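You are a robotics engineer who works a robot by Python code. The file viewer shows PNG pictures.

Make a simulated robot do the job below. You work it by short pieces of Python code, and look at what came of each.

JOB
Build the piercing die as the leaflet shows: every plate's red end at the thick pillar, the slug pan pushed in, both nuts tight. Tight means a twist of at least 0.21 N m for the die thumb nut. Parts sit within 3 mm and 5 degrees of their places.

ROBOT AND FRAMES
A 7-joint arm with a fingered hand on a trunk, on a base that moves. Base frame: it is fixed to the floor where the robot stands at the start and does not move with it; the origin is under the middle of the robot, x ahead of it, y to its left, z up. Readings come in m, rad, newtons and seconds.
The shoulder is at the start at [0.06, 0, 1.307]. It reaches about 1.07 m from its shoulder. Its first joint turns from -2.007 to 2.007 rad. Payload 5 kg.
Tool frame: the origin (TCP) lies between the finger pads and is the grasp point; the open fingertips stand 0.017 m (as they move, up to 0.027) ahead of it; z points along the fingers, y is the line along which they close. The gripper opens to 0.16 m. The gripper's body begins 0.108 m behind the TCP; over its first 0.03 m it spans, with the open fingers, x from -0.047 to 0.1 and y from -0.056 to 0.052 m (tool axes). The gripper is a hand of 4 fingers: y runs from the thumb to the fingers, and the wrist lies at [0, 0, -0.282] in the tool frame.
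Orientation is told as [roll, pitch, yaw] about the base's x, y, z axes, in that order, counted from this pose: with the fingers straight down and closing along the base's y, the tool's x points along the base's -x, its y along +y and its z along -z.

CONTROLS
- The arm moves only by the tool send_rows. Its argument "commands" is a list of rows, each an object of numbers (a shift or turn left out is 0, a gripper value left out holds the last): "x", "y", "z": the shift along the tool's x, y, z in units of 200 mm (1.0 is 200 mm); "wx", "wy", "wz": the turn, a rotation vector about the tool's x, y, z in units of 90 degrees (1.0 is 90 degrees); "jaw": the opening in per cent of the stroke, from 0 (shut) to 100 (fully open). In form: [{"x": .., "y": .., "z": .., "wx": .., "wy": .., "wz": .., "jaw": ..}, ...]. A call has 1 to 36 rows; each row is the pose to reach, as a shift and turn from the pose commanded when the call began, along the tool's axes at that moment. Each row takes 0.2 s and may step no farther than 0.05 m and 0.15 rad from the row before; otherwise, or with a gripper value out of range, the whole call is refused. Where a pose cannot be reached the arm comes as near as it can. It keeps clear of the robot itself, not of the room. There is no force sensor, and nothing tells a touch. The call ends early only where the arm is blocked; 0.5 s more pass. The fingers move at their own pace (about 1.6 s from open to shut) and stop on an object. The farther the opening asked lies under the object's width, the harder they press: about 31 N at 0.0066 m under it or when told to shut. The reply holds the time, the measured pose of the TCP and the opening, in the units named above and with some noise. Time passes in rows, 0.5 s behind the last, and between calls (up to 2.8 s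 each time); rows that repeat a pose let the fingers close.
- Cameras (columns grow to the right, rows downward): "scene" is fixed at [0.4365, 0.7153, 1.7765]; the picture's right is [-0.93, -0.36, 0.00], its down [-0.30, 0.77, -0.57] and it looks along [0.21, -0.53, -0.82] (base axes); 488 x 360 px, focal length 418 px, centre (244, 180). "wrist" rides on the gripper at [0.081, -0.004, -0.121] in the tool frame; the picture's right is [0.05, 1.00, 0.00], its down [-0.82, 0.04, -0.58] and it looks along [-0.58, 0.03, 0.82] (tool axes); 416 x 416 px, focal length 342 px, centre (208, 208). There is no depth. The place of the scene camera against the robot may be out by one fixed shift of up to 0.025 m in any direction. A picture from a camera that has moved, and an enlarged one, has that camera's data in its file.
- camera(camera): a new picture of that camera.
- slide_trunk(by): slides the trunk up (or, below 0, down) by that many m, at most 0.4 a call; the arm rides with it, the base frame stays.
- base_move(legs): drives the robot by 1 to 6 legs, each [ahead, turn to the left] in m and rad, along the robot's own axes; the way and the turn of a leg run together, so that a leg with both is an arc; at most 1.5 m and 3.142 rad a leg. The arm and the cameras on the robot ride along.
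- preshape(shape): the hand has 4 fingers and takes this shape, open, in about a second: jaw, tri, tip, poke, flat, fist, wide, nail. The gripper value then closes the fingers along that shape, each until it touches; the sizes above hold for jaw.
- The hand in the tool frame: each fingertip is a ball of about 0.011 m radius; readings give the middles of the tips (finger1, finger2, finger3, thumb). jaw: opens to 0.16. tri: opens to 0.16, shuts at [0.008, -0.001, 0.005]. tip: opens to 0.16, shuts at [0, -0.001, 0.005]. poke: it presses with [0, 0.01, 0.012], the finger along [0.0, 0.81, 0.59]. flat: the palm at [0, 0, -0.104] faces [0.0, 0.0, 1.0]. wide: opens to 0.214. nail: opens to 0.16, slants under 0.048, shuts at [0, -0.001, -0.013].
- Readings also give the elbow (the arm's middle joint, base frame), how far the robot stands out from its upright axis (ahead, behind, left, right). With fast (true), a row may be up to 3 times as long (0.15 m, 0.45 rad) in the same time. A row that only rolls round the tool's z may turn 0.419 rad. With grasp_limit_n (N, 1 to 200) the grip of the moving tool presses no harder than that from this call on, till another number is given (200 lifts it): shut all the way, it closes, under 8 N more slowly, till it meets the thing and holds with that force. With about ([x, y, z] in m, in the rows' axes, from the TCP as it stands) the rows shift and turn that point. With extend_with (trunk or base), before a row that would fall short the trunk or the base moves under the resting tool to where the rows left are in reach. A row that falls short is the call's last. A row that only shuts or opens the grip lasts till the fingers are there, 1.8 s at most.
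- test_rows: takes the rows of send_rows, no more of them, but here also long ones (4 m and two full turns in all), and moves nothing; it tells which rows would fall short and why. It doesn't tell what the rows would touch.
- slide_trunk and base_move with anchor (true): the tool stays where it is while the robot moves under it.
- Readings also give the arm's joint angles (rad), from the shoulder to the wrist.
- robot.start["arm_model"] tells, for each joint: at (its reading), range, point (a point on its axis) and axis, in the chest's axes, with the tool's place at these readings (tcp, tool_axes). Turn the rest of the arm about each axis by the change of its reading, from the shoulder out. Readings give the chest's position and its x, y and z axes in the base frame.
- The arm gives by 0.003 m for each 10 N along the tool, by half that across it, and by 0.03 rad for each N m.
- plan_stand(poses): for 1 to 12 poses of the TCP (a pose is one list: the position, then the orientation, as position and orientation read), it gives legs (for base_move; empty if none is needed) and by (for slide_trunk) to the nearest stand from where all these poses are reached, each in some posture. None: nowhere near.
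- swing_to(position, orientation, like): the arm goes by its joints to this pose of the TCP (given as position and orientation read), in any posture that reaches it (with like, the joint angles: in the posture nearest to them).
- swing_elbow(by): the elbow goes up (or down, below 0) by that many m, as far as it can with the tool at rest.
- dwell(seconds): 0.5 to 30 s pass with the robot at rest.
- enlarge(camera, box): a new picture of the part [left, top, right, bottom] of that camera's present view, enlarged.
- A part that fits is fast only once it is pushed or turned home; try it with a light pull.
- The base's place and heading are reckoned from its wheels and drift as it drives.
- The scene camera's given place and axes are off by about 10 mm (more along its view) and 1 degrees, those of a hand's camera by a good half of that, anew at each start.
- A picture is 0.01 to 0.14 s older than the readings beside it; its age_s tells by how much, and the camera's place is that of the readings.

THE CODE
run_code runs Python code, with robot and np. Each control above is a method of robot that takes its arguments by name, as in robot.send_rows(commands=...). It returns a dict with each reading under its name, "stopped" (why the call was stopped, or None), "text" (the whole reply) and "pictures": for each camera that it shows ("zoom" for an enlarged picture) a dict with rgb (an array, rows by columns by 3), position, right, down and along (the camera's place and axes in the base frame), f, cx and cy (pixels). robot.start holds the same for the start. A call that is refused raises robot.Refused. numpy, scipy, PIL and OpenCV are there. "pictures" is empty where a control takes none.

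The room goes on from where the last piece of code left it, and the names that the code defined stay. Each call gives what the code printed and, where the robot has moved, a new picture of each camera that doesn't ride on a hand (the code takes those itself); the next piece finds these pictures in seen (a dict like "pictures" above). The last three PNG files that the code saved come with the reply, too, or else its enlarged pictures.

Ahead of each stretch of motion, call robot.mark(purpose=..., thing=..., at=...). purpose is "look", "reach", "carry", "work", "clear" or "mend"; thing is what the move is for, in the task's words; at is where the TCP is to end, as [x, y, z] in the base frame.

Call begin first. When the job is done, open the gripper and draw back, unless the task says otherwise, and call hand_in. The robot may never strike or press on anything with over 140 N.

Request:
begin()

```text
The code runs in /workdir/runs/start0.
t: 0.0
position: [0.4228, -0.3012, 1.2724]
orientation: [-0.001, -0.001, -0.001]
finger_gap: 0.1601
shape: jaw
fingertips: [[0.0288, 0.0895, 0.0072], [0.0, 0.09, 0.0069], [-0.0295, 0.0896, 0.0076], [-0.0001, -0.0917, 0.0038]]
joint angles: [1.354, 0.199, 0.74, 1.852, -0.529, 1.354, -2.515]
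elbow: [0.1084, -0.0958, 1.6814]
trunk travel left (down, up): [-0.916, 0.074]
robot x, y, heading: [0.0007, 0.0008, -0.004]
stands out: [0.489, 0.302, 0.345, 0.41]
chest position: [-0.0012, -0.0002, 1.3081]
chest axes: [[1.0, 0.0, 0.0], [0.0, 1.0, 0.0], [0.0, 0.0, 1.0]]
at 0 s; pictures: scene
```

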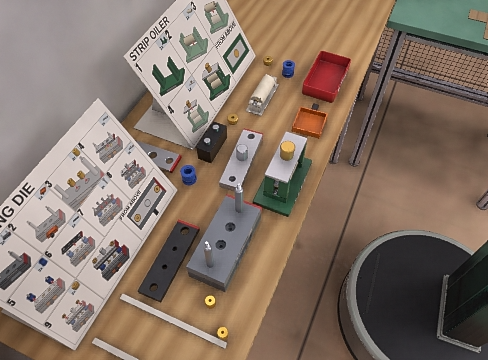

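```python
from PIL import Image
import json
print({k:v for k,v in robot.start.items() if k not in('pictures','text')})
p=robot.start['pictures']['scene']
print({k:v for k,v in p.items() if k!='rgb'})
def save(pic,name,s=1):
    im=Image.fromarray(np.asarray(pic['rgb']).astype(np.uint8))
    if s!=1: im=im.resize((int(im.width*s),int(im.height*s)),Image.LANCZOS)
    im.save(name)
z=robot.enlarge(camera='scene',box=[0,90,190,360])
print(z['text']); print({k:(v if k!='rgb' else v.shape) for k,v in z['pictures']['zoom'].items()})
save(z['pictures']['zoom'],'a.png',2)
w=robot.camera(camera='wrist'); save(w['pictures']['wrist'],'b.png',2)
print({k:(v if k!='rgb' else v.shape) for k,v in w['pictures']['wrist'].items()})
```

```text
{'stopped': None, 't': 0.0, 'position': [0.4228, -0.3012, 1.2724], 'orientation': [-0.001, -0.001, -0.001], 'finger_gap': 0.1601, 'shape': 'jaw', 'fingertips': [[0.0288, 0.0895, 0.0072], [0.0, 0.09, 0.0069], [-0.0295, 0.0896, 0.0076], [-0.0001, -0.0917, 0.0038]], 'joint angles': [1.354, 0.199, 0.74, 1.852, -0.529, 1.354, -2.515], 'elbow': [0.1084, -0.0958, 1.6814], 'trunk travel left (down, up)': [-0.916, 0.074], 'robot x, y, heading': [0.0007, 0.0008, -0.004], 'stands out': [0.489, 0.302, 0.345, 0.41], 'chest position': [-0.0012, -0.0002, 1.3081], 'chest axes': [[1.0, 0.0, 0.0], [0.0, 1.0, 0.0], [0.0, 0.0, 1.0]], 'arm_model': {'at': [1.35403, 0.19844, 0.74037, 1.85127, -0.52918, 1.3542, -2.51537], 'range': [[-1.95477, 1.95477], [-0.31416, 2.70526], [-2.56563, 2.56563], [0.03491, 2.56563], [-2.86234, 2.86234], [-2.86234, 2.86234], [-3.00197, 3.00197]], 'point': [[0.06, 0.0, -0.0999], [0.06, 0.0, 0.0001], [0.0649, -0.0223, 0.1139], [0.1086, -0.0967, 0.3736], [0.216, -0.1713, 0.3575], [0.4221, -0.3014, 0.2476], [0.4221, -0.3014, 0.1776]], 'axis': [[0.0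, 0.0, -1.0], [0.9766, 0.215, 0.0], [0.0424, -0.1925, 0.9804], [0.5788, 0.8046, 0.133], [0.7709, -0.4865, -0.4112], [0.7018, 0.5069, -0.5005], [-0.0001, -0.0005, -1.0]], 'slides': [False, False, False, False, False, False, False], 'tcp': [0.4221, -0.3015, -0.0341], 'tool_axes': [[-1.0, 0.0005, 0.0001], [0.0005, 1.0, -0.0005], [-0.0001, -0.0005, -1.0]]}}
{'position': array([0.4365, 0.7153, 1.7765]), 'right': array([-0.9317, -0.3631,  0.    ]), 'down': array([-0.2995,  0.7685, -0.5655]), 'along': array([ 0.2053, -0.5269, -0.8248]), 'f': 418.3, 'cx': 244.0, 'cy': 180.0, 'age_s': 0.069}
1.33 times; it has an f, cx and cy of its own
{'position': array([0.4365, 0.7153, 1.7765]), 'right': array([-0.9317, -0.3631,  0.    ]), 'down': array([-0.2995,  0.7685, -0.5655]), 'along': array([ 0.2053, -0.5269, -0.8248]), 'f': 557.7, 'cx': 325.3, 'cy': 120.0, 'age_s': 0.069, 'rgb': (360, 488, 3)}
{'position': array([ 0.3408, -0.3075,  1.3924]), 'right': array([-0.0516,  0.9987,  0.0019]), 'down': array([0.8153, 0.0411, 0.5776]), 'along': array([ 0.5767,  0.0314, -0.8164]), 'f': 342.1, 'cx': 208.0, 'cy': 208.0, 'age_s': 0.034, 'rgb': (416, 416, 3)}
at 0 s; pictures: a.png, b.png
```

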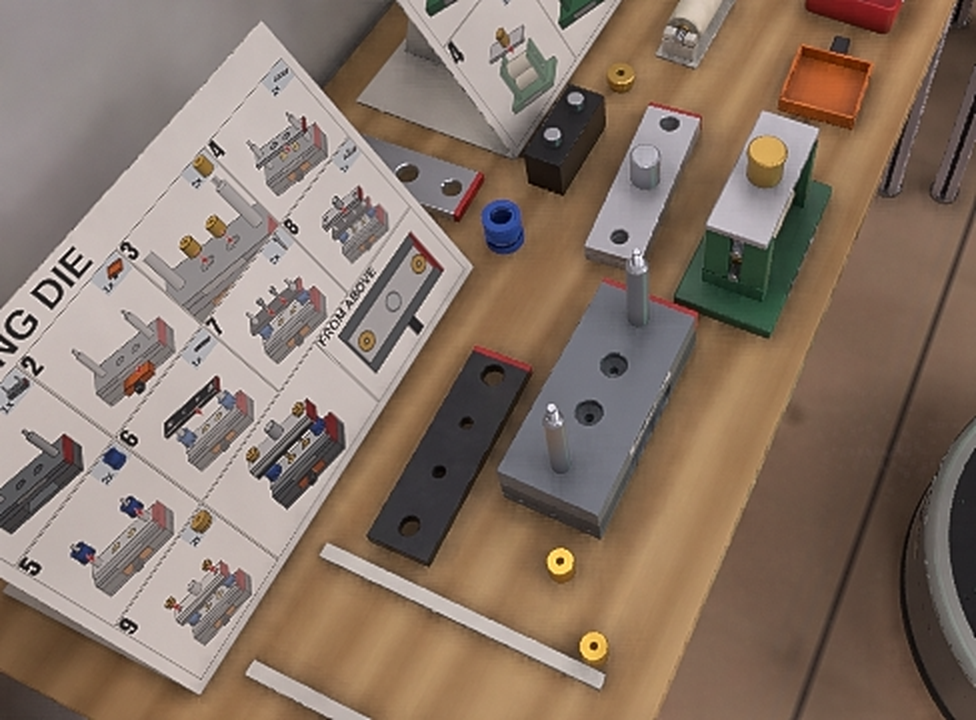

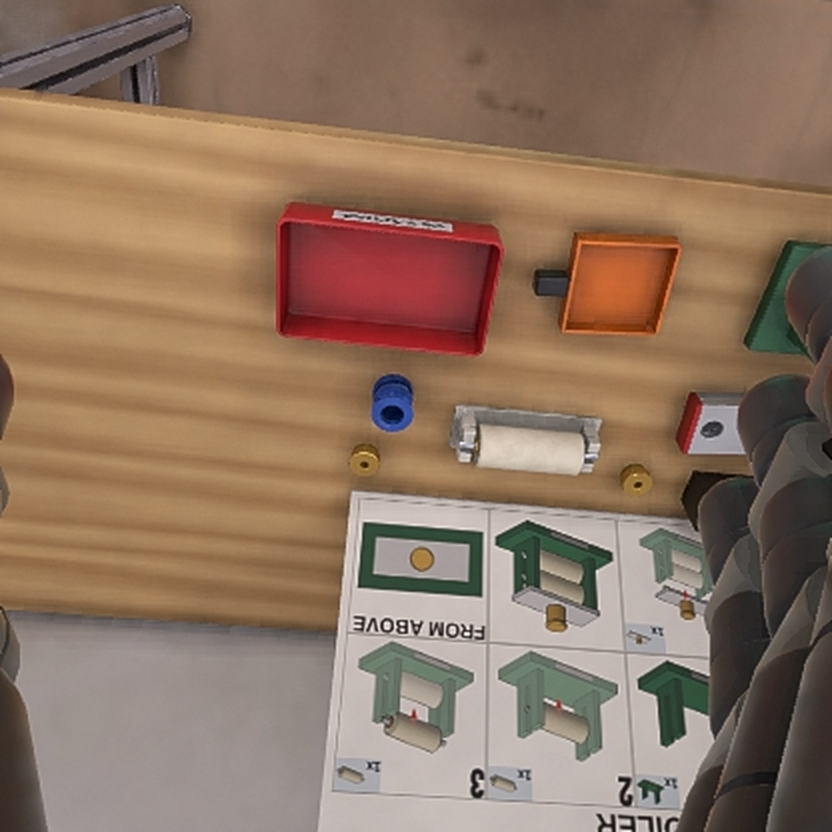

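```python
import cv2
def mosaic(cam,box,S=6):
    base=robot.camera(camera=cam)['pictures'][cam]
    H,W=base['rgb'].shape[:2]
    tw,th=W/S,H/S
    l,t,r,b=box
    out=np.zeros((int((b-t)*S),int((r-l)*S),3),np.uint8)
    y=t
    while y<b:
        x=l
        while x<r:
            xx=min(x,W-tw); yy=min(y,H-th)
            z=robot.enlarge(camera=cam,box=[xx,yy,xx+tw,yy+th])['pictures']['zoom']
            k=z['f']/base['f']
            # zoom px = k*(u-cx)+zcx ; out px = S*(u-l)
            a=S/k
            M=np.array([[a,0,S*(base['cx']-l)-a*z['cx']+0.5*a-0.5],[0,a,S*(base['cy']-t)-a*z['cy']+0.5*a-0.5]])
            wv=cv2.warpAffine(z['rgb'].astype(np.uint8),M,(out.shape[1],out.shape[0]),flags=cv2.INTER_LINEAR,borderMode=cv2.BORDER_REPLICATE)
            m=cv2.warpAffine(np.ones(z['rgb'].shape[:2],np.uint8),M,(out.shape[1],out.shape[0]),flags=cv2.INTER_NEAREST)
            out[m>0]=wv[m>0]
            x+=tw-2
        y+=th-2
    d=dict(base); d.update(rgb=out,f=base['f']*S,cx=(base['cx']-l)*S,cy=(base['cy']-t)*S)
    return d
import time; t0=time.time()
M0=mosaic('scene',[0,0,400,360])
print(time.time()-t0, M0['rgb'].shape)
save(M0,'M0.png')
src=np.float32([[-62,215],[101,98],[178,190],[76,350]])*6
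```

```text
38.86524844169617 (2160, 2400, 3)
at 0 s; pictures: none, as the robot has not moved
```

View /workdir/runs/start0/M0.png

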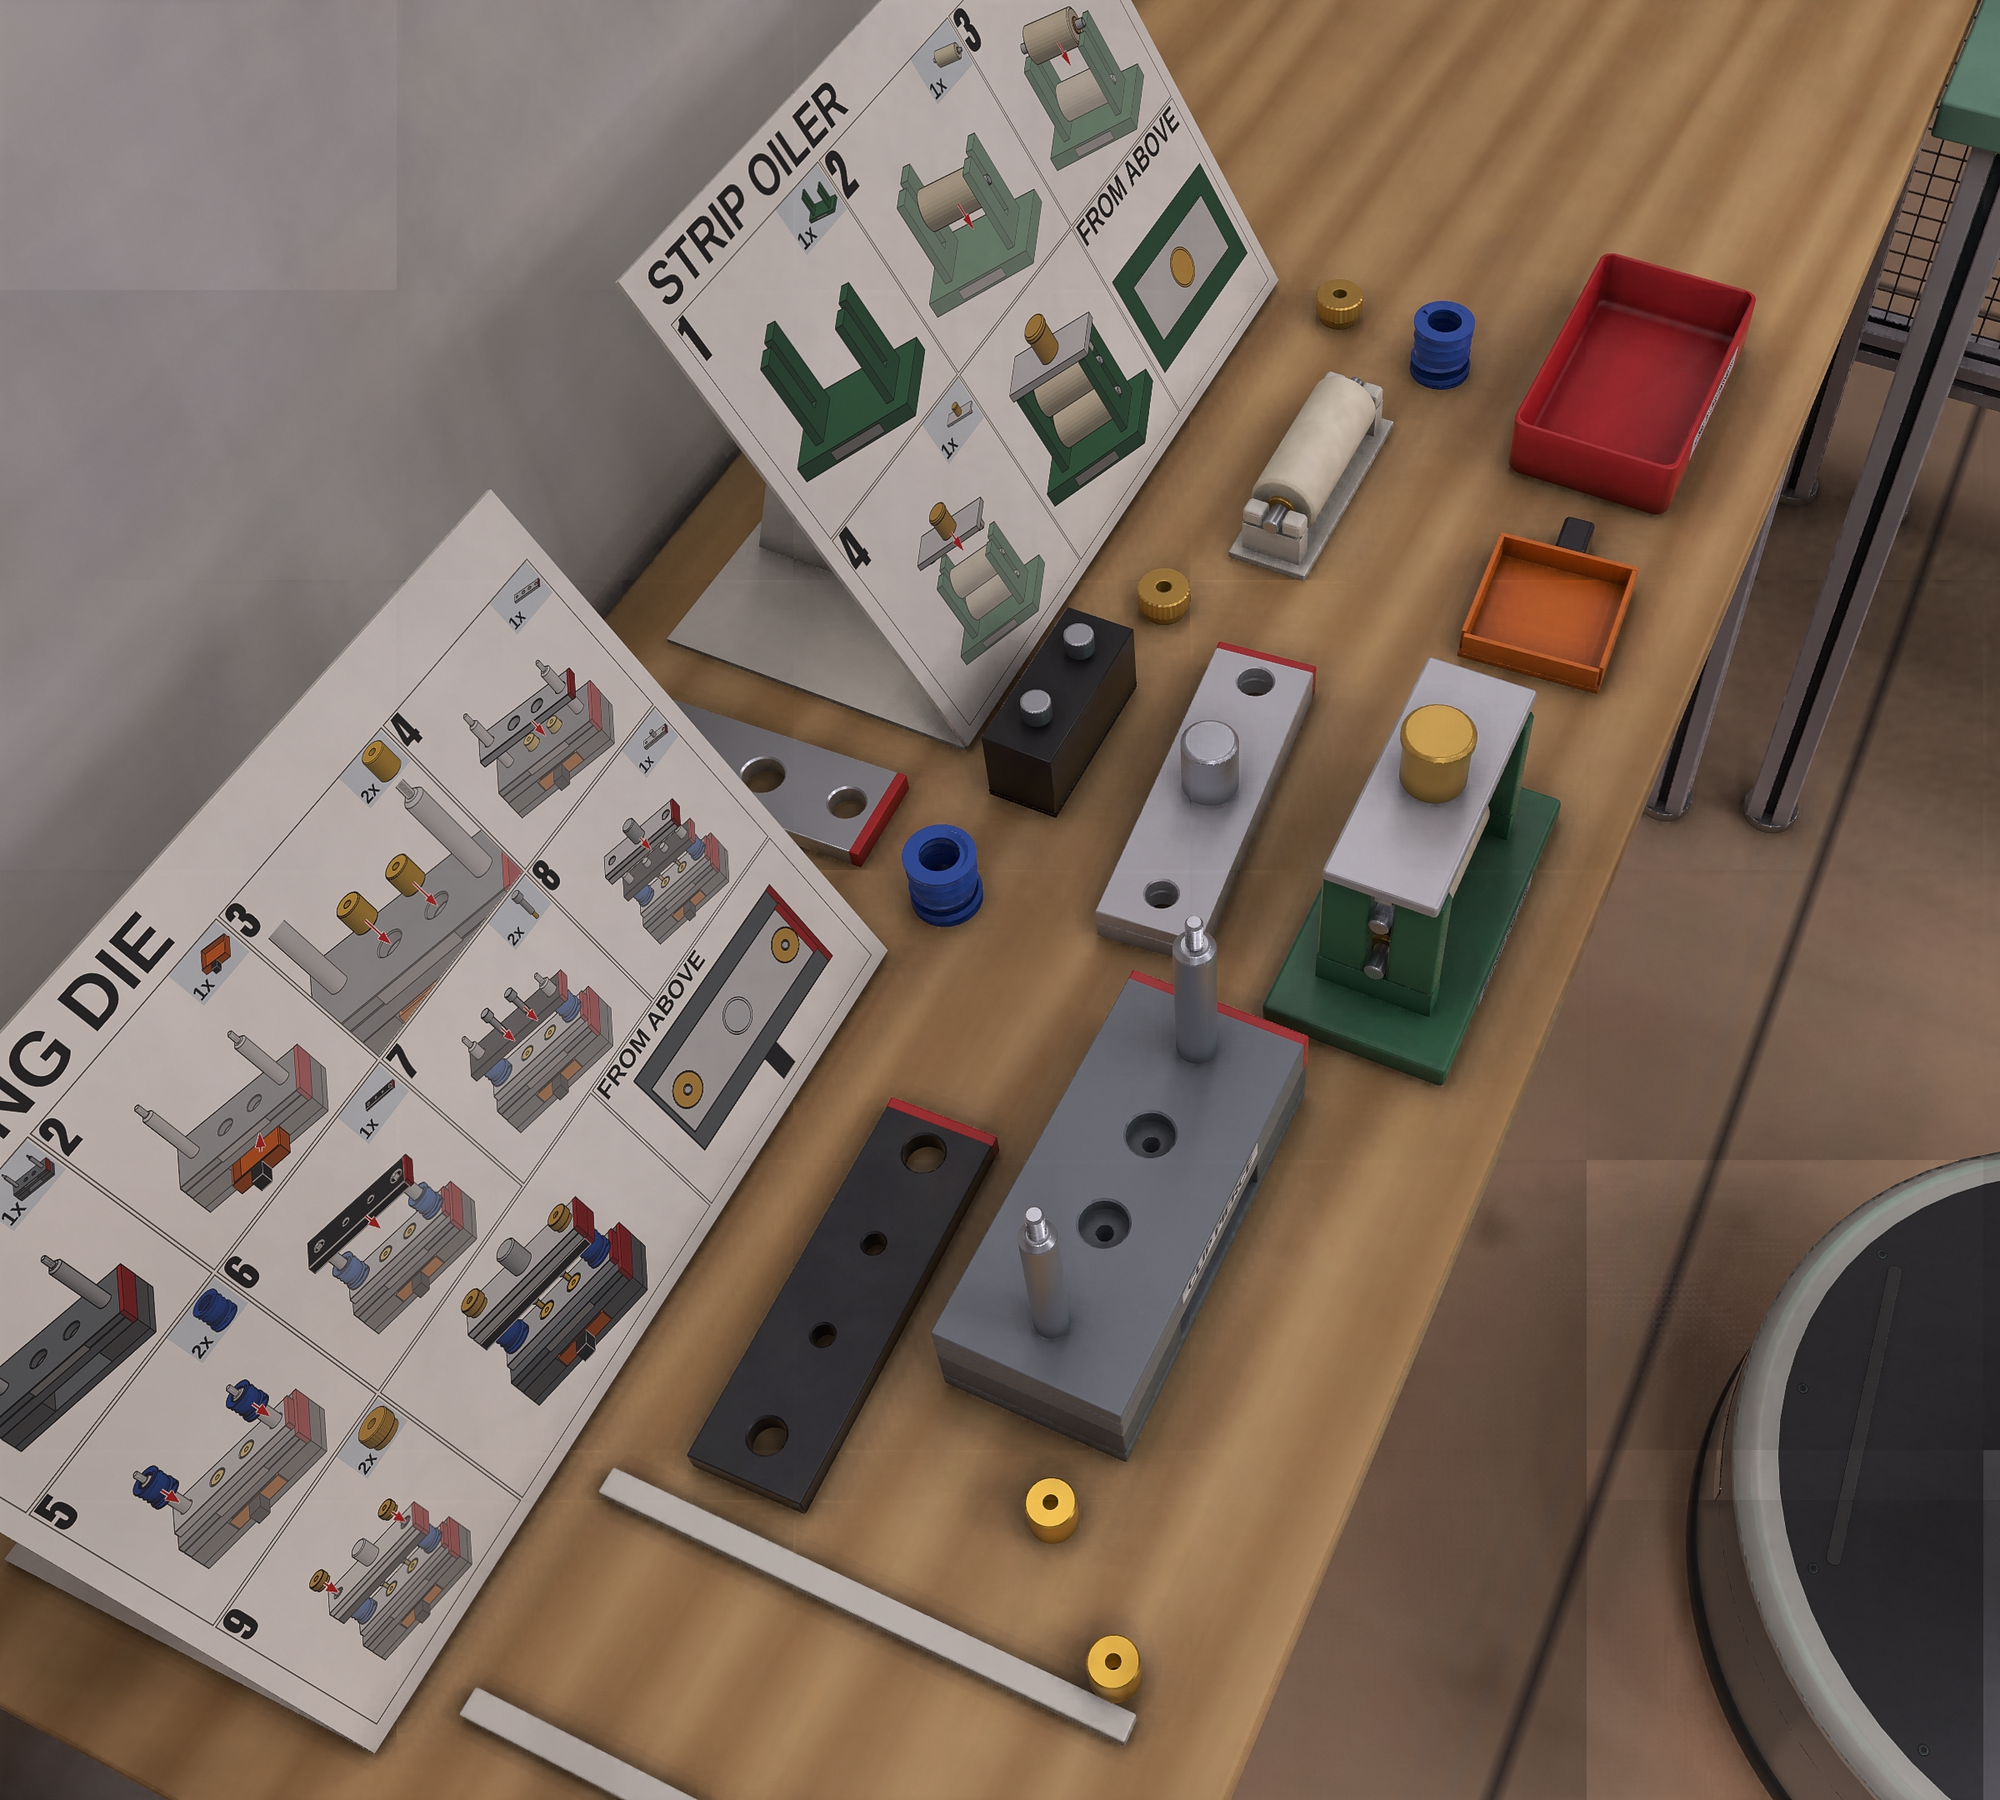

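```python
k=2400/2022
src=np.float32([[533,566],[882,965],[381,1743],[30,1530]])*k
dst=np.float32([[2000,100],[2000,1600],[0,1600],[0,600]])
Hh=cv2.getPerspectiveTransform(src,dst)
L=cv2.warpPerspective(M0['rgb'],Hh,(2050,1650),flags=cv2.INTER_CUBIC)
Image.fromarray(L).save('L.png')
```

```text
at 0 s; pictures: none, as the robot has not moved
```

View /workdir/runs/start0/L.png

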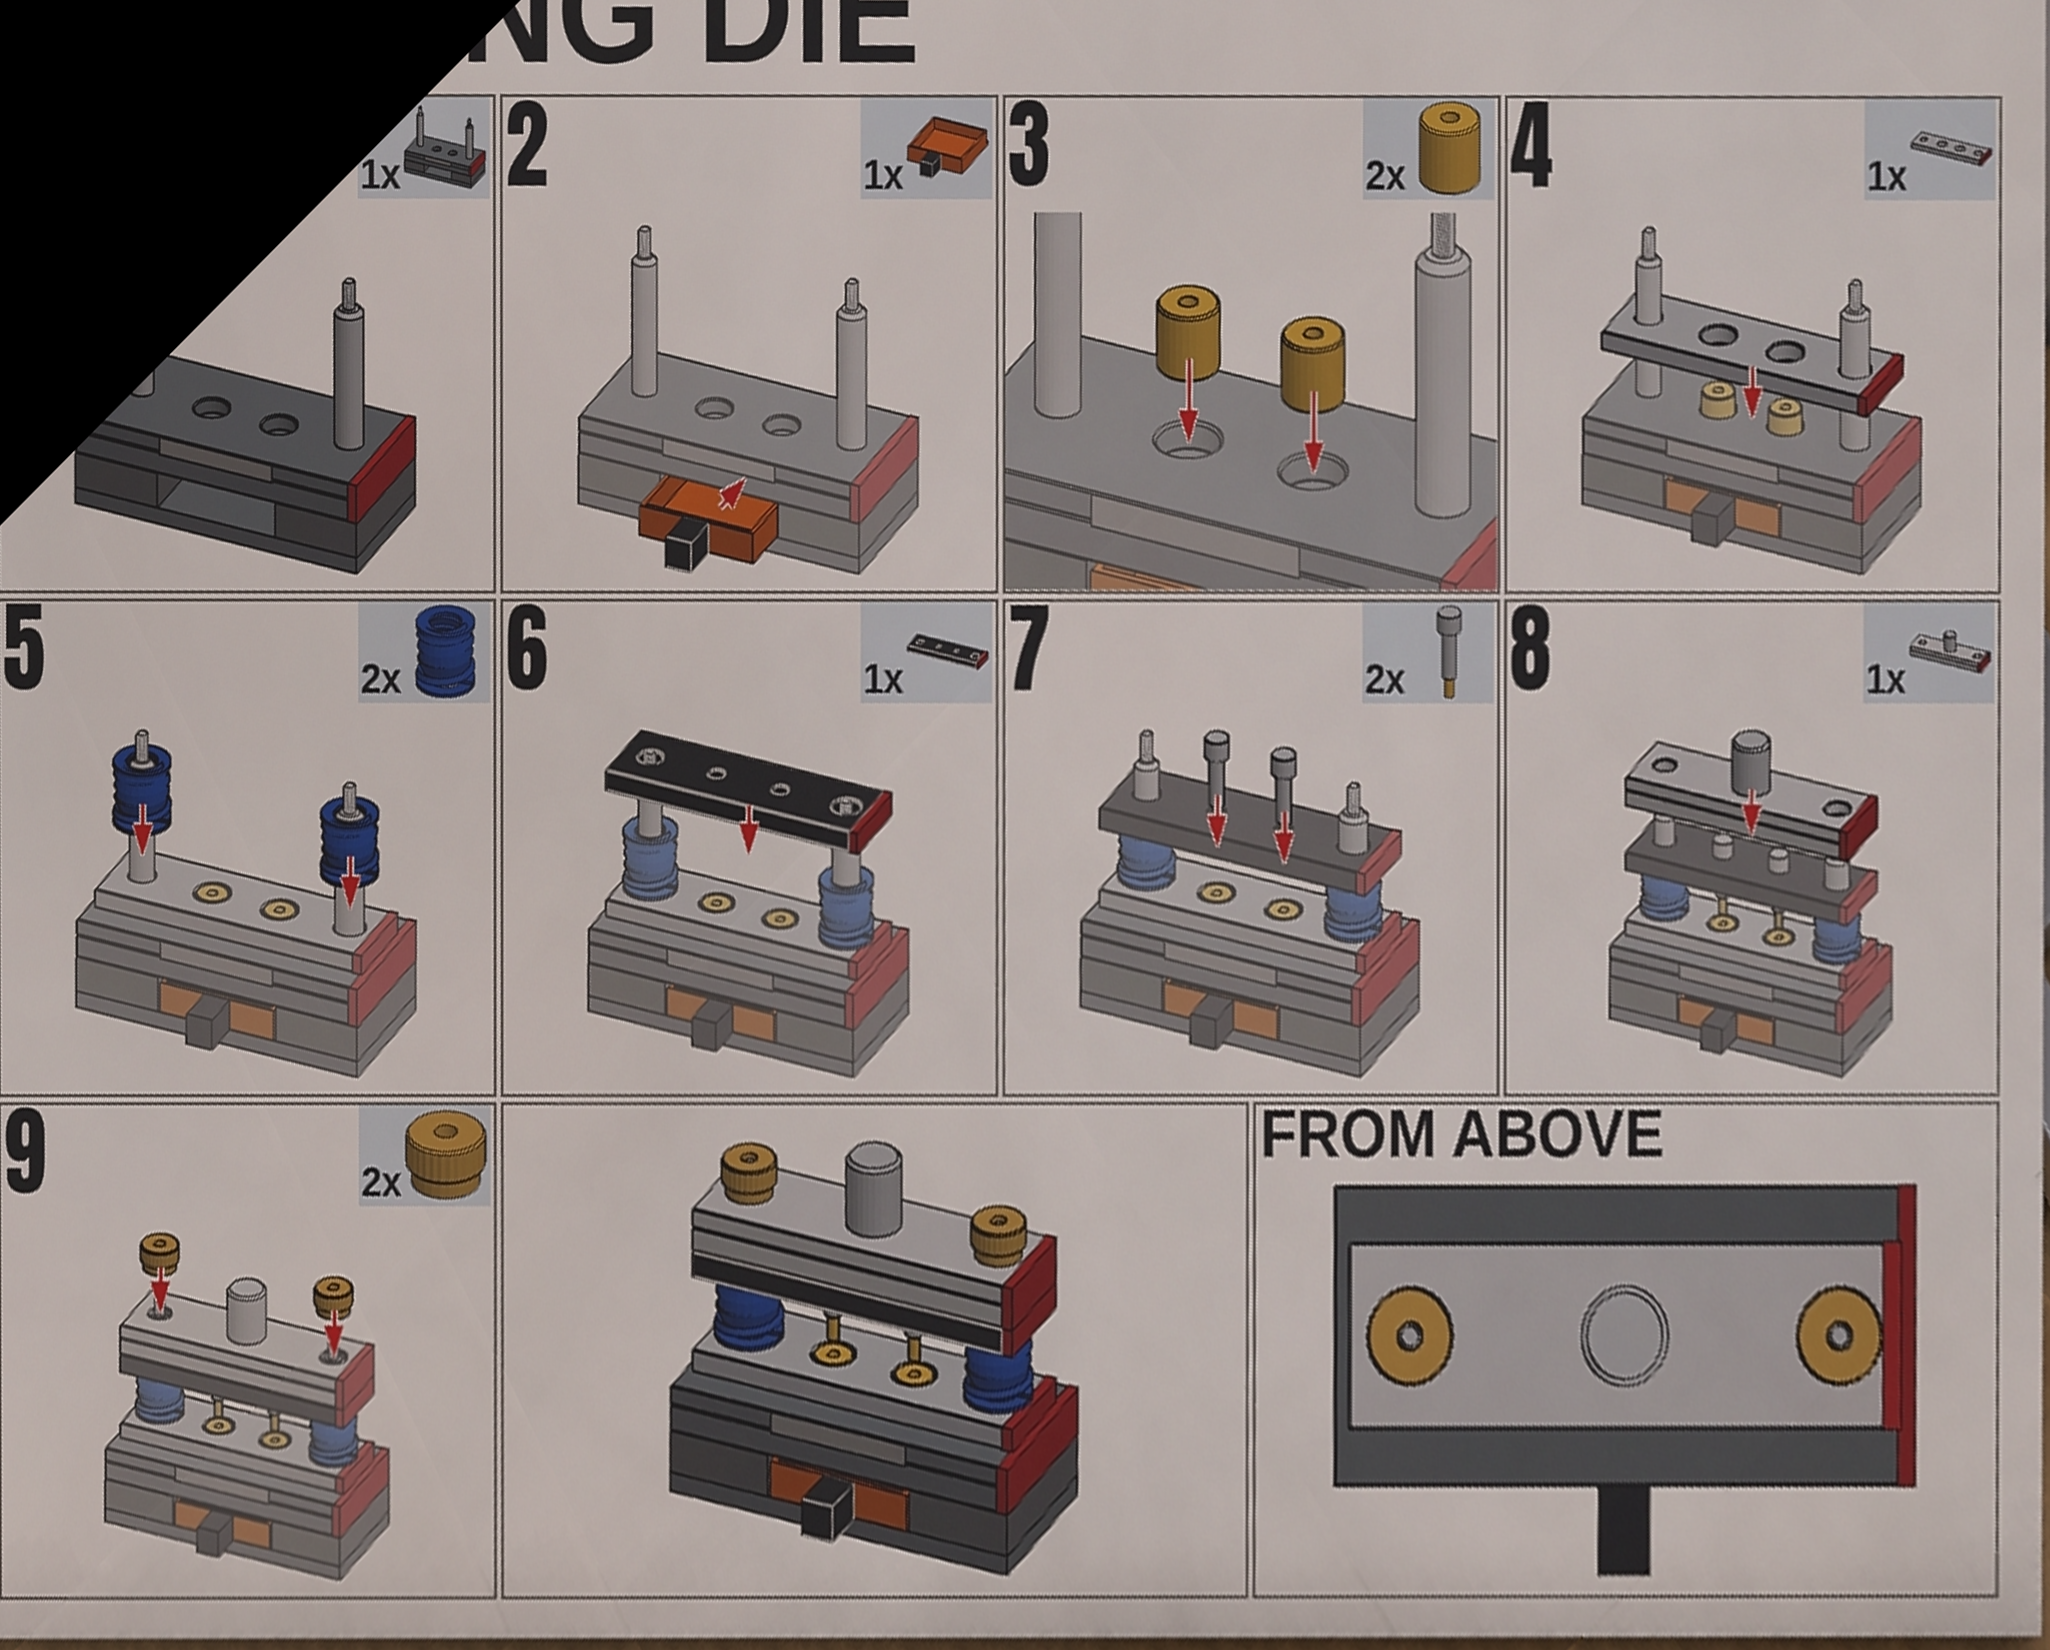

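```python
W0=mosaic('wrist',[100,20,416,300],S=6)
save(W0,'W0.png')
rs=[robot.camera(camera='wrist') for i in range(6)]
for r in rs: print({k:v for k,v in r.items() if k not in('pictures','text')}, r['pictures']['wrist']['position'], r['pictures']['wrist']['along'])
print(rs[0]['text'])
```

```text
{'stopped': None, 'taken': ''} [ 0.3408 -0.3075  1.3924] [ 0.5767  0.0314 -0.8164]
{'stopped': None, 'taken': ''} [ 0.3408 -0.3075  1.3924] [ 0.5767  0.0314 -0.8164]
{'stopped': None, 'taken': ''} [ 0.3408 -0.3075  1.3924] [ 0.5767  0.0314 -0.8164]
{'stopped': None, 'taken': ''} [ 0.3408 -0.3075  1.3924] [ 0.5767  0.0314 -0.8164]
{'stopped': None, 'taken': ''} [ 0.3408 -0.3075  1.3924] [ 0.5767  0.0314 -0.8164]
{'stopped': None, 'taken': ''} [ 0.3408 -0.3075  1.3924] [ 0.5767  0.0314 -0.8164]
taken
at 0 s; pictures: W0.png
```

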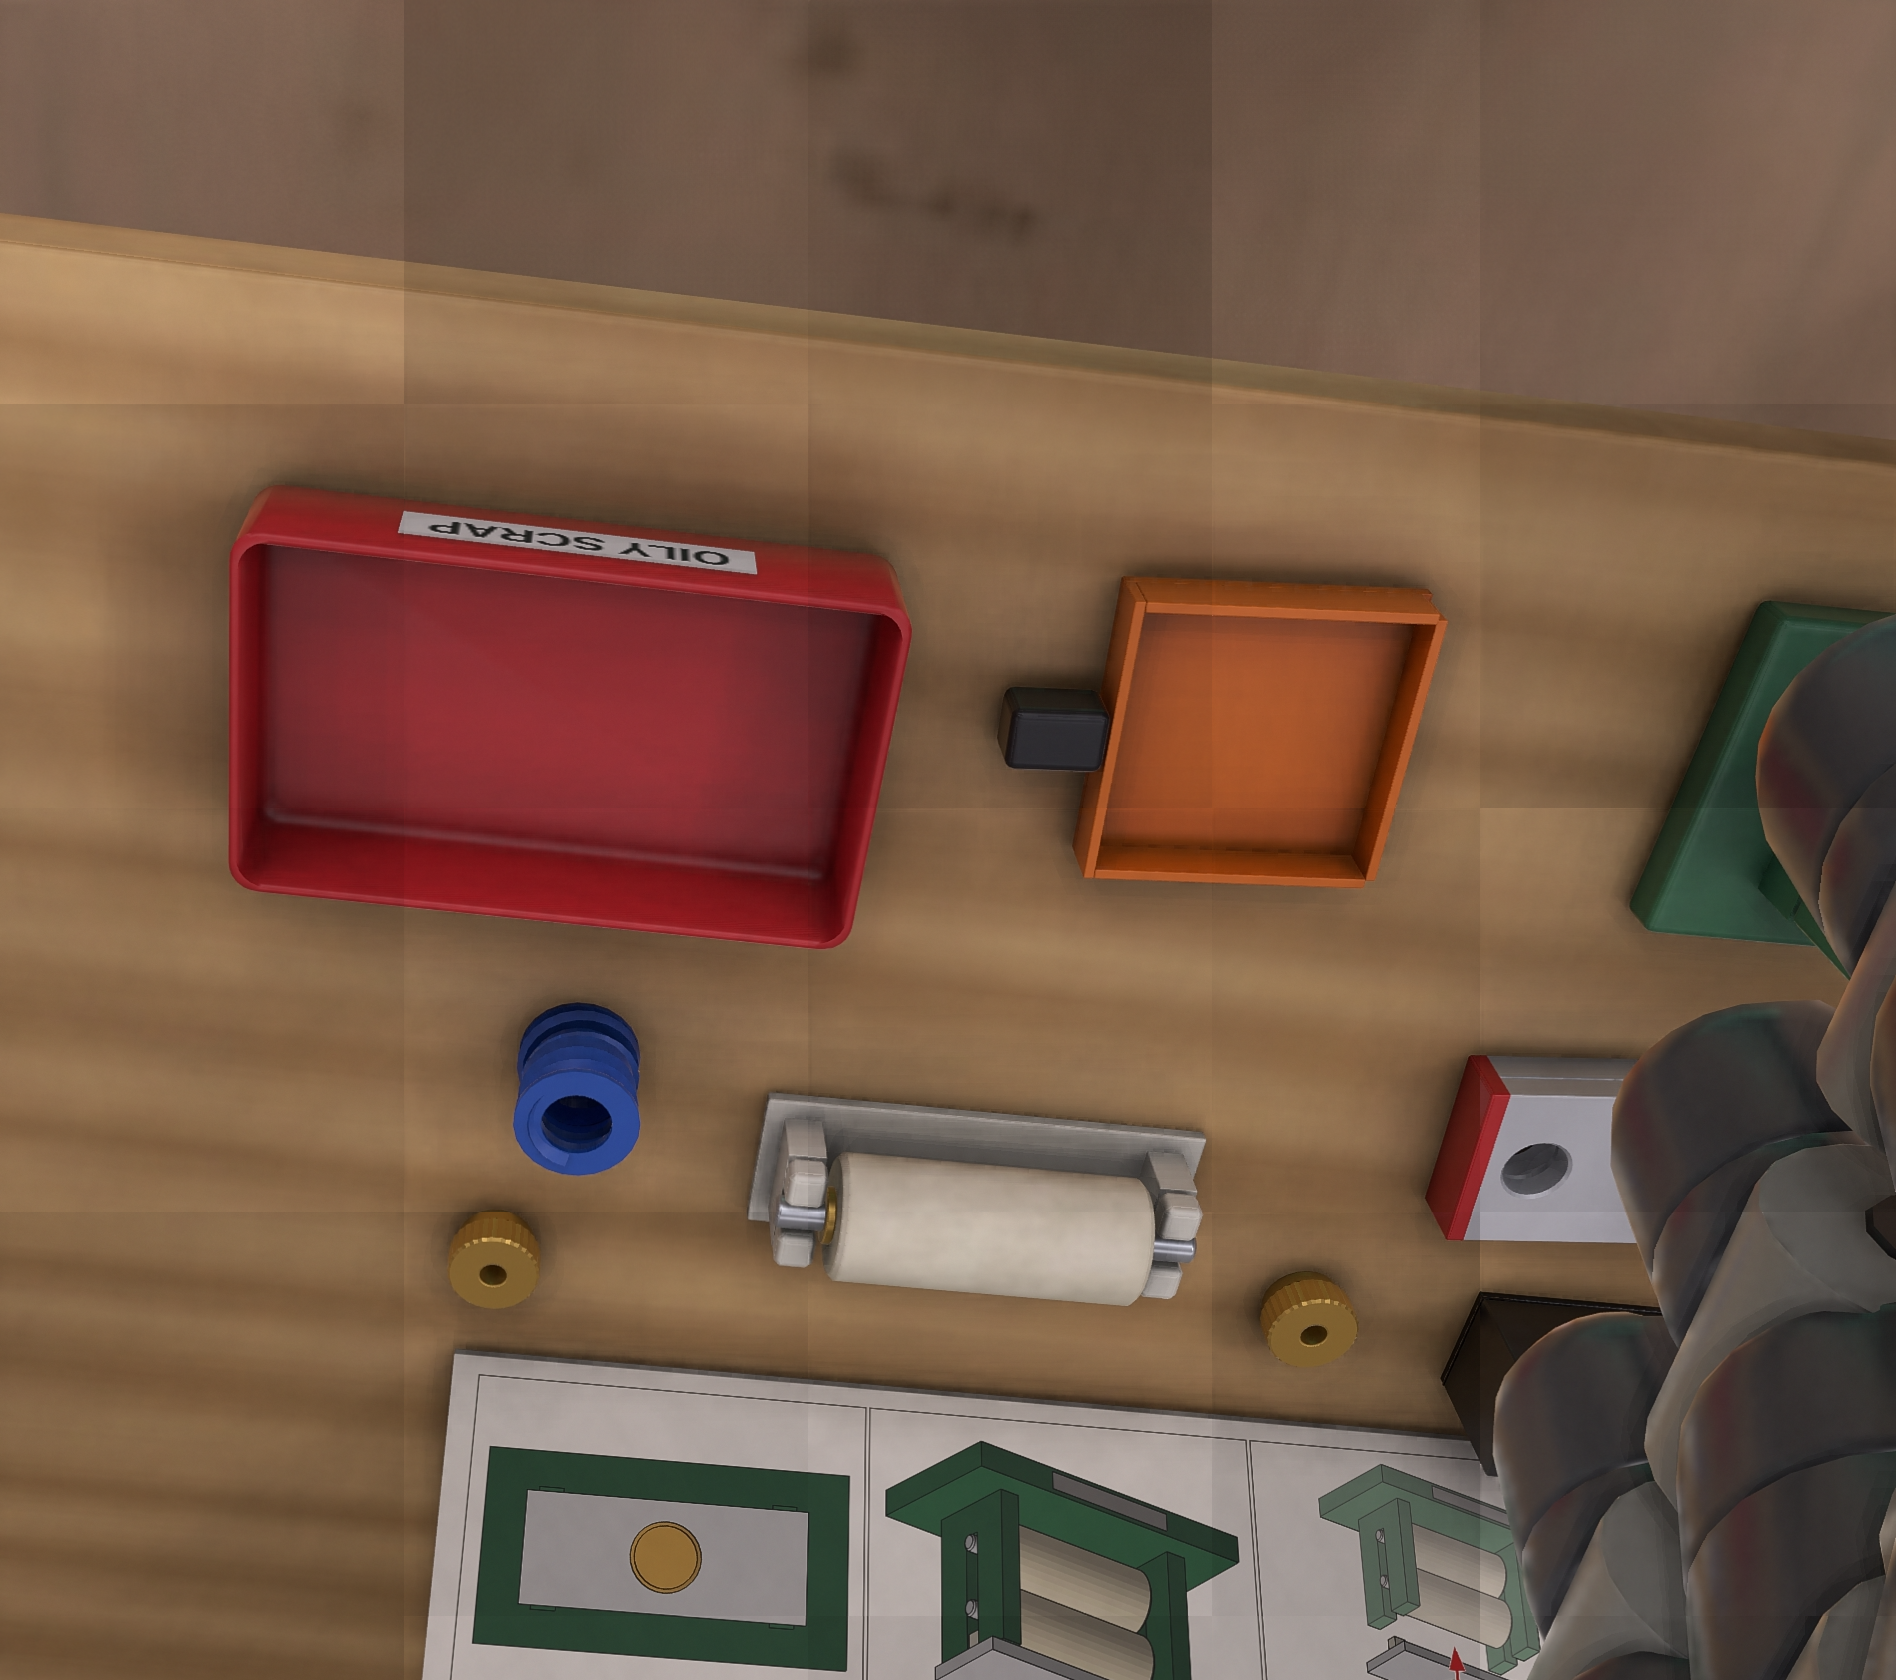

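View /workdir/runs/start0/W0.png

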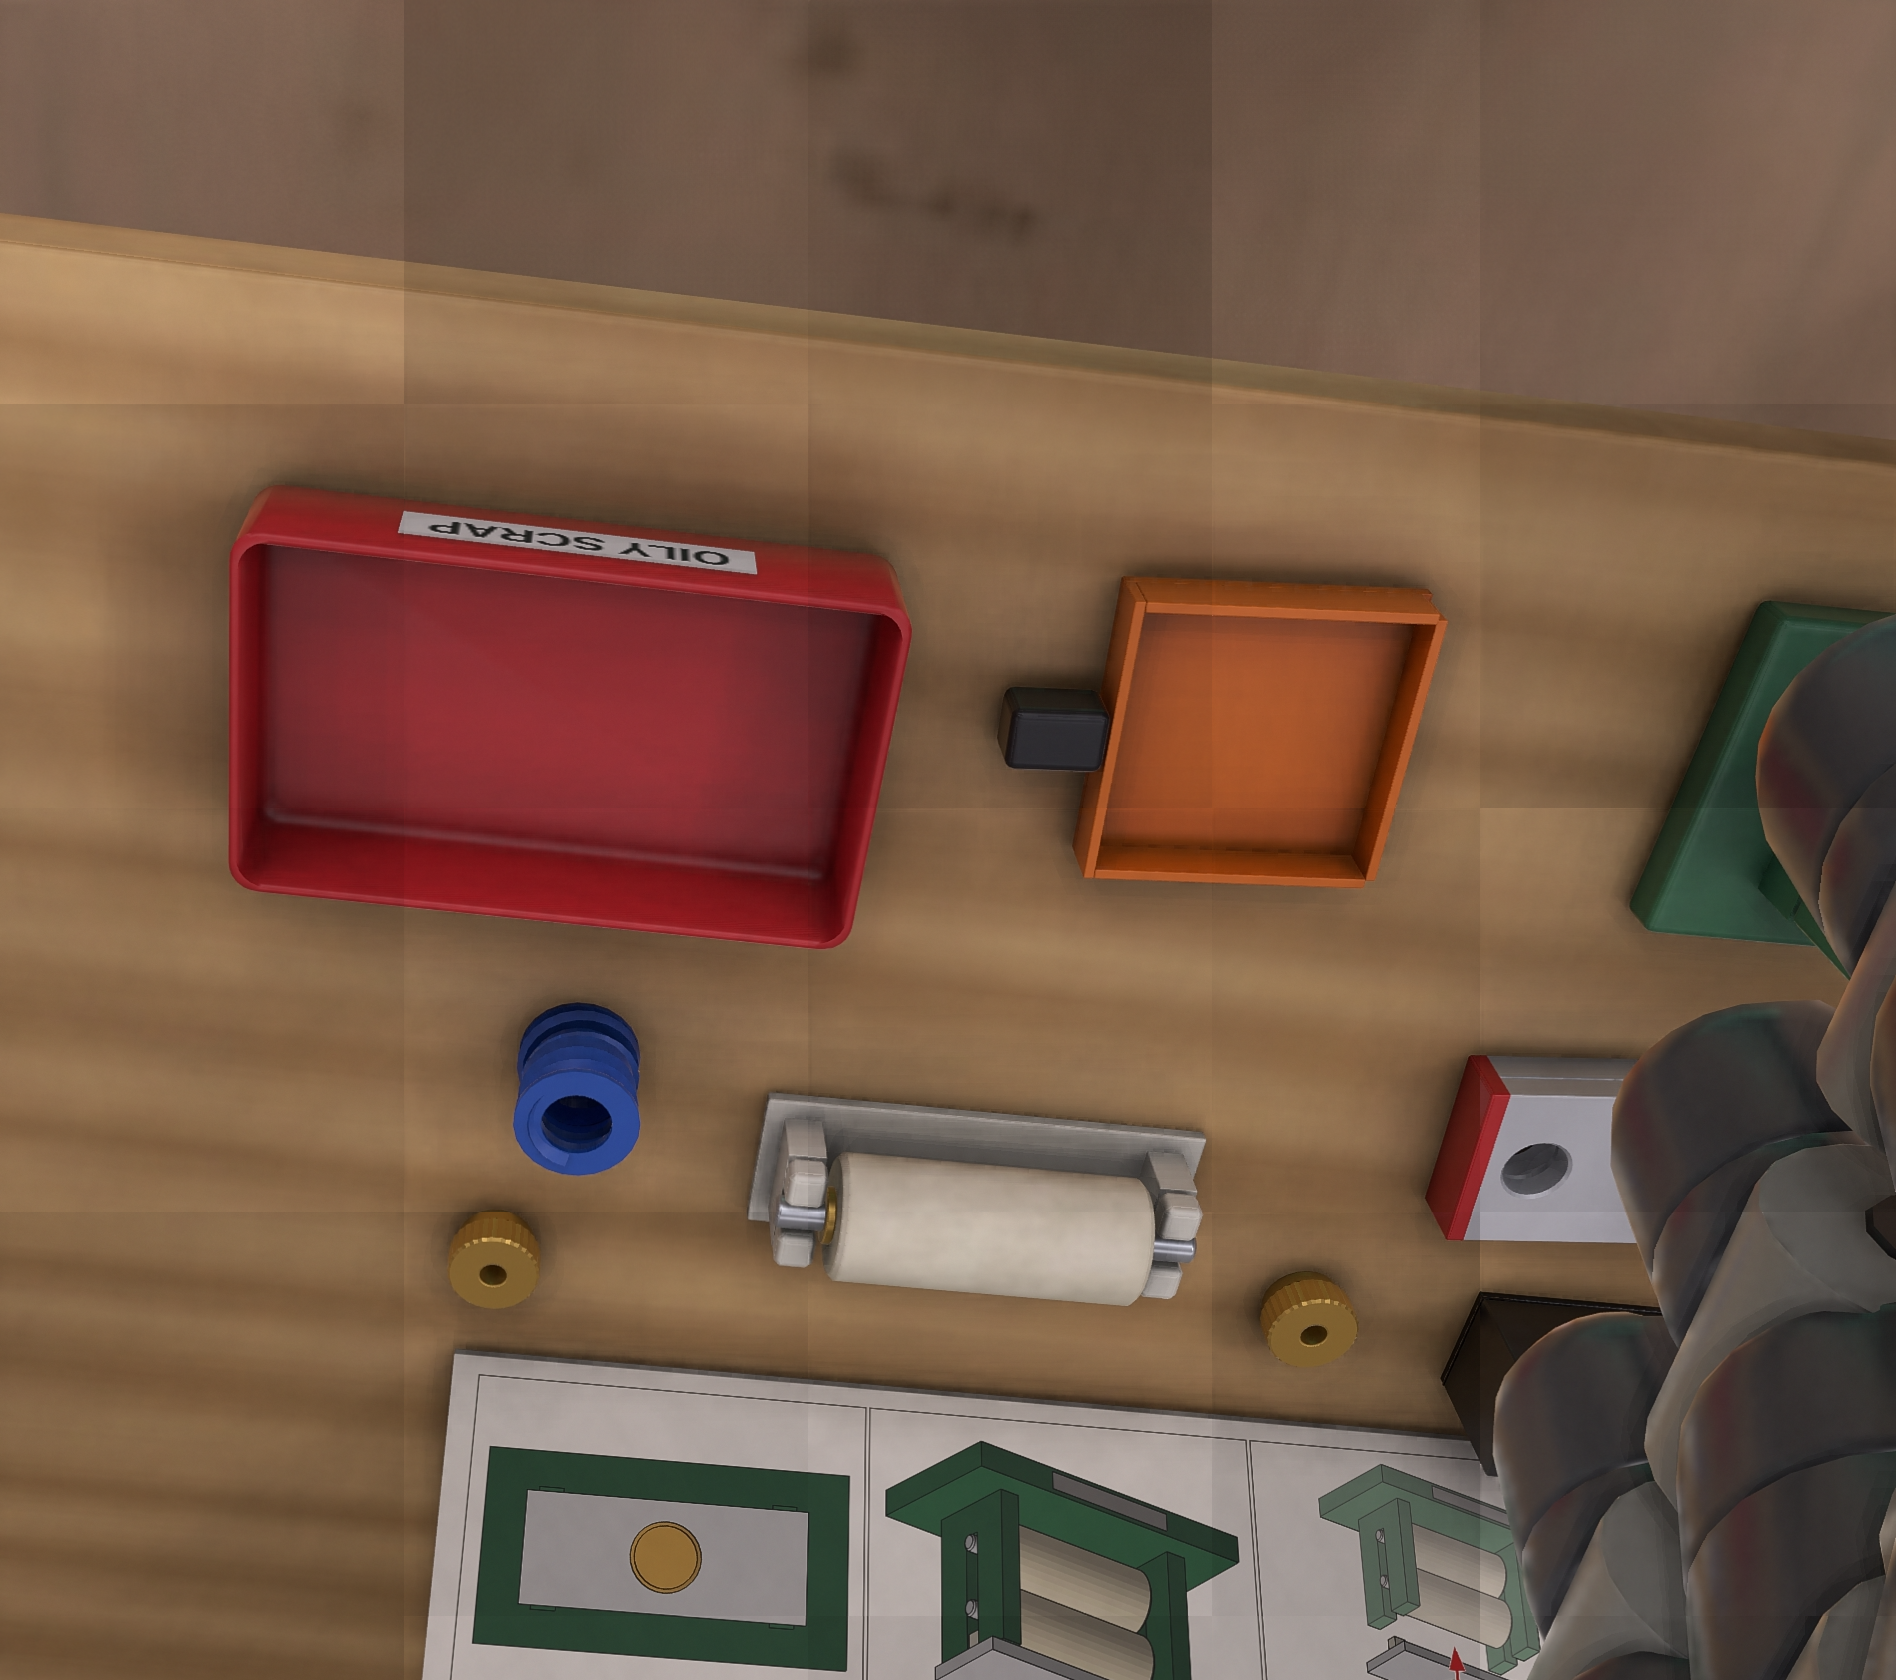

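```python
from scipy.spatial.transform import Rotation as Rot
from scipy.optimize import least_squares
np.set_printoptions(precision=4,suppress=True,linewidth=160)
def ray(p,u,v):
    d=p['along']+p['right']*(u-p['cx'])/p['f']+p['down']*(v-p['cy'])/p['f']
    return np.array(p['position']),d/np.linalg.norm(d)
def tri(obs):
    A=np.zeros((3,3));b=np.zeros(3)
    rs=[ray(*o) for o in obs]
    for o,d in rs:
        P=np.eye(3)-np.outer(d,d);A+=P;b+=P@o
    X=np.linalg.solve(A,b)
    return X,[round(float(np.linalg.norm(np.cross(X-o,d))),4) for o,d in rs]
def onz(p,u,v,z):
    o,d=ray(p,u,v);return o+d*(z-o[2])/d[2]
def proj(p,X):
    d=np.asarray(X)-p['position'];w=d@p['along']
    return np.stack([p['cx']+p['f']*(d@p['right'])/w,p['cy']+p['f']*(d@p['down'])/w],-1)
C={'nutA':((1354,297),(493,1274)),'nutB':((1176,593),(1314,1335)),'sprA':((1460,324),(577,1123)),
'tophole':((1269,689),(1536,1168)),'pan1':((1655,576),(1135,600)),'pan2':((1519,540),(1085,877)),'pan3':((1478,641),(1375,880)),'pan4':((1618,680),(1446,620)),
'leafBR':((1292,285),(455,1354)),'rollbase':((1409,425),(770,1097)),'rollbase2':((1321,580),(1205,1136))}
for n,(a,b) in C.items():
    print(n,*tri([(M0,a[0]*k,a[1]*k),(W0,*b)]))
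```

```text
nutA [ 0.7631 -0.3343  0.8774] [0.0015, 0.0015]
nutB [ 0.7771 -0.0603  0.872 ] [0.0039, 0.0039]
sprA [ 0.6858 -0.3089  0.8995] [0.0021, 0.0021]
tophole [ 0.7013 -0.0093  0.8757] [0.005, 0.005]
pan1 [ 0.524 -0.169  0.877] [0.006, 0.006]
pan2 [ 0.6052 -0.168   0.8776] [0.0056, 0.0056]
pan3 [ 0.6037 -0.0852  0.8756] [0.0051, 0.0051]
pan4 [ 0.5244 -0.0862  0.8758] [0.0074, 0.0074]
leafBR [ 0.8104 -0.3476  0.8632] [0.0018, 0.0018]
rollbase [ 0.6971 -0.2492  0.8643] [0.0026, 0.0026]
rollbase2 [ 0.7055 -0.1097  0.8614] [0.0039, 0.0039]
at 0 s; pictures: none, as the robot has not moved
```

```python
T=0.857
def S(u,v,z): return onz(M0,u*k,v*k,z)
def height(ub,vb,ut,vt,zb):
    B=S(ub,vb,zb);o,d=ray(M0,ut*k,vt*k)
    t=((B[:2]-o[:2])@d[:2])/(d[:2]@d[:2]);P=o+t*d
    return B,P
print('base corner',height(1139,1475,1134,1434,T))
print('base corner',height(955,1397,943,1349,T))
zb=T+0.05
for n,(u,v) in dict(c1=(1134,1434),c2=(943,1349),c3=(1144,982),c4=(1322,1049),pk1=(1163,1146),pk2=(1116,1237),pl1=(1210,1057),pl2=(1062,1335)).items(): print(n,S(u,v,zb))
print('pillar',height(1210,1057,1207,933,zb),height(1062,1335,1045,1227,zb))
for n,(u,v,h) in dict(bt1=(1062,1519,.025),bt2=(1125,1680,.025),sprB=(950,861,.045),blk1=(934,1165,.012),blk2=(775,1451,.012),blkc1=(695,1472,.012),blkc2=(812,1520,.012),blkc3=(1009,1150,.012),blkc4=(901,1110,.012),
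 g1=(856,811,.01),g2=(771,782,.01),gc1=(918,785,.01),gc2=(870,868,.01),top1=(1269,689,.02),top2=(1174,903,.02),shank=(1223,750,.05),pu1=(1090,642,.06),pu2=(1047,710,.06),
 leafBR=(897,961,0),leafBL=(379,1773,0),leaf2BL=(975,755,0),oil1=(1460,1097,0),oil2=(1277,1027,0),oil3=(1577,806,.012),edge1=(1245,1815,0),edge2=(1995,10,0),strip=(1140,1762,0)).items(): print(n,S(u,v,T+h))
print('leaf top',height(897,961,497,494,T))
print('oiler',height(1447,1027,1455,922,T+.012))
```

```text
base corner (array([0.5937, 0.4276, 0.857 ]), array([0.5939, 0.4278, 0.9077]))
base corner (array([0.6858, 0.4245, 0.857 ]), array([0.6853, 0.424 , 0.9118]))
c1 [0.5941 0.4275 0.907 ]
c2 [0.6866 0.4224 0.907 ]
c3 [0.678  0.2153 0.907 ]
c4 [0.5843 0.2195 0.907 ]
pk1 [0.6352 0.2952 0.907 ]
pk2 [0.6373 0.3456 0.907 ]
pl1 [0.6325 0.243  0.907 ]
pl2 [0.6409 0.3975 0.907 ]
pillar (array([0.6325, 0.243 , 0.907 ]), array([0.6328, 0.2431, 1.0131])) (array([0.6409, 0.3975, 0.907 ]), array([0.6406, 0.3973, 1.014 ]))
bt1 [0.6127 0.4653 0.882 ]
bt2 [0.5615 0.5171 0.882 ]
sprB [0.7997 0.1809 0.902 ]
blk1 [0.7425 0.3263 0.869 ]
blk2 [0.746  0.4799 0.869 ]
blkc1 [0.7743 0.5011 0.869 ]
blkc2 [0.7163 0.5015 0.869 ]
blkc3 [0.7123 0.3059 0.869 ]
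blkc4 [0.7707 0.305  0.869 ]
g1 [0.8758 0.1479 0.867 ]
g2 [0.9279 0.147  0.867 ]
gc1 [0.8525 0.1198 0.867 ]
gc2 [0.8516 0.179  0.867 ]
top1 [ 0.696  -0.0051  0.877 ]
top2 [0.6906 0.1478 0.877 ]
shank [0.695  0.0668 0.907 ]
pu1 [0.7862 0.031  0.917 ]
pu2 [0.7883 0.0829 0.917 ]
leafBR [0.8163 0.2212 0.857 ]
leafBL [0.8368 0.6574 0.857 ]
leaf2BL [0.8369 0.0828 0.857 ]
oil1 [0.5195 0.1921 0.857 ]
oil2 [0.6186 0.1871 0.857 ]
oil3 [0.5146 0.0052 0.869 ]
edge1 [0.4986 0.543  0.857 ]
edge2 [ 0.4321 -0.8348  0.857 ]
strip [0.5464 0.5396 0.857 ]
leaf top (array([0.8163, 0.2212, 0.857 ]), array([0.8853, 0.2948, 1.2326]))
oiler (array([0.5368, 0.163 , 0.869 ]), array([0.5407, 0.1638, 0.9618]))
at 0 s; pictures: none, as the robot has not moved
```

```python
AM=robot.start['arm_model']
q0=np.array(AM['at']);PT=np.array(AM['point']);AX=np.array(AM['axis']);AX/=np.linalg.norm(AX,axis=1)[:,None]
RG=np.array(AM['range'])
R0=np.diag([-1.,1,-1])
def fk(q,full=False):
    R=np.eye(3);t=np.zeros(3);pts=[]
    for i in range(7):
        pts.append(R@PT[i]+t)
        Ri=Rot.from_rotvec(AX[i]*(q[i]-q0[i])).as_matrix()
        t=t+R@(PT[i]-Ri@PT[i]);R=R@Ri
    p=R@np.array(AM['tcp'])+t;Rt=R@np.array(AM['tool_axes']).T
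    return (p,Rt,pts) if full else (p,Rt)
def RPY(r,p,y): return Rot.from_euler('xyz',[r,p,y]).as_matrix()@R0
def YAW(d,pitch=0): return Rot.from_euler('z',d,degrees=True).as_matrix()@Rot.from_euler('y',pitch,degrees=True).as_matrix()@R0
def ik(p,R,qs):
    def f(q):
        a,b=fk(q);return np.r_[a-p,0.3*Rot.from_matrix(b@R.T).as_rotvec(),0.002*(q-qs)]
    s=least_squares(f,np.clip(qs,RG[:,0]+1e-3,RG[:,1]-1e-3),bounds=(RG[:,0],RG[:,1]))
    return s.x,np.linalg.norm(s.fun[:6])
def plane_y(u,v,y):
    o,d=ray(M0,u*k,v*k);return o+d*(y-o[1])/d[1]
print('leaf top',plane_y(497,494,0.212),'leaf2 top',plane_y(624,285,0.075))
poses=[[0.565,-0.18,0.87,0,0,1.57],[0.52,0.325,0.88,0,0,0],[0.5615,0.517,0.87,0,0,0],[0.95,0.149,0.87,0,0,0],[0.637,0.32,1.06,0,0,1.57],[0.763,-0.334,0.87,0,0,0],[0.745,0.40,0.87,0,0,1.57],[0.686,-0.309,0.9,0,0,0],[0.787,0.03,0.92,0,0,1.57]]
print(robot.plan_stand(poses=poses)['text'])
for st in [(0.15,0.1),(0.18,0.08),(0.2,0.1)]:
    print(st)
    for P in poses:
        q,e=ik(np.array(P[:3])-[st[0],st[1],1.307],RPY(*P[3:]),q0);print(P,q.round(2),round(e,4))
```

```text
leaf top [0.9736 0.212  1.1254] leaf2 top [0.991 0.075 1.128]
legs: [[0.3, 0.0]]
by: 0.0
(0.15, 0.1)
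[0.565, -0.18, 0.87, 0, 0, 1.57] [ 1.13  0.97  0.51  2.03 -1.28  0.53 -3.  ] 0.0
[0.52, 0.325, 0.88, 0, 0, 0] [ 0.32  1.29  1.    2.24 -2.    1.11  0.01] 0.0001
[0.5615, 0.517, 0.87, 0, 0, 0] [-0.76  0.98  0.13  1.73 -0.39  0.52 -0.63] 0.0001
[0.95, 0.149, 0.87, 0, 0, 0] [ 0.08  1.44  0.41  0.72 -0.82  1.22 -1.68] 0.0001
[0.637, 0.32, 1.06, 0, 0, 1.57] [ 0.25  0.67  0.89  2.02 -0.98  0.94 -2.31] 0.0
[0.763, -0.334, 0.87, 0, 0, 0] [ 0.86  1.31  0.4   1.02 -0.78  1.05 -2.28] 0.0
[0.745, 0.4, 0.87, 0, 0, 1.57] [-0.1   1.2   0.61  1.46 -1.11  0.89 -2.31] 0.0
[0.686, -0.309, 0.9, 0, 0, 0] [ 0.97  1.09  0.39  1.43 -0.76  0.84 -2.15] 0.0
[0.787, 0.03, 0.92, 0, 0, 1.57] [ 0.58  1.05  0.63  1.64 -1.08  0.88 -2.9 ] 0.0
(0.18, 0.08)
[0.565, -0.18, 0.87, 0, 0, 1.57] [ 1.13  0.94  0.49  2.14 -1.39  0.47 -2.84] 0.0
[0.52, 0.325, 0.88, 0, 0, 0] [-0.76  0.79 -0.05  2.27  0.38  0.09 -1.27] 0.0001
[0.5615, 0.517, 0.87, 0, 0, 0] [-0.84  0.98  0.12  1.74 -0.36  0.51 -0.59] 0.0001
[0.95, 0.149, 0.87, 0, 0, 0] [ 0.09  1.34  0.41  0.95 -0.79  1.09 -1.54] 0.0
[0.637, 0.32, 1.06, 0, 0, 1.57] [ 0.21  0.65  0.9   2.07 -0.98  0.91 -2.22] 0.0
[0.763, -0.334, 0.87, 0, 0, 0] [ 0.9   1.23  0.39  1.22 -0.77  0.93 -2.19] 0.0
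[0.745, 0.4, 0.87, 0, 0, 1.57] [-0.14  1.18  0.61  1.53 -1.13  0.86 -2.21] 0.0
[0.686, -0.309, 0.9, 0, 0, 0] [ 0.99  1.03  0.38  1.58 -0.75  0.75 -2.09] 0.0
[0.787, 0.03, 0.92, 0, 0, 1.57] [ 0.58  1.01  0.64  1.75 -1.11  0.81 -2.79] 0.0
(0.2, 0.1)
[0.565, -0.18, 0.87, 0, 0, 1.57] [ 1.19  0.93  0.48  2.14 -1.39  0.46 -2.9 ] 0.0
[0.52, 0.325, 0.88, 0, 0, 0] [-0.72  0.78 -0.01  2.35  0.54  0.01 -1.4 ] 0.0001
[0.5615, 0.517, 0.87, 0, 0, 0] [-0.91  0.94  0.04  1.83 -0.21  0.43 -0.65] 0.0001
[0.95, 0.149, 0.87, 0, 0, 0] [ 0.14  1.29  0.4   1.08 -0.78  1.01 -1.51] 0.0
[0.637, 0.32, 1.06, 0, 0, 1.57] [ 0.27  0.6   0.93  2.16 -0.97  0.86 -2.21] 0.0
[0.763, -0.334, 0.87, 0, 0, 0] [ 0.94  1.22  0.39  1.23 -0.77  0.92 -2.22] 0.0
[0.745, 0.4, 0.87, 0, 0, 1.57] [-0.1   1.14  0.62  1.64 -1.17  0.81 -2.14] 0.0
[0.686, -0.309, 0.9, 0, 0, 0] [ 1.04  1.02  0.38  1.59 -0.75  0.74 -2.14] 0.0
[0.787, 0.03, 0.92, 0, 0, 1.57] [ 0.64  0.98  0.64  1.82 -1.13  0.78 -2.78] 0.0
at 0 s; pictures: scene
```

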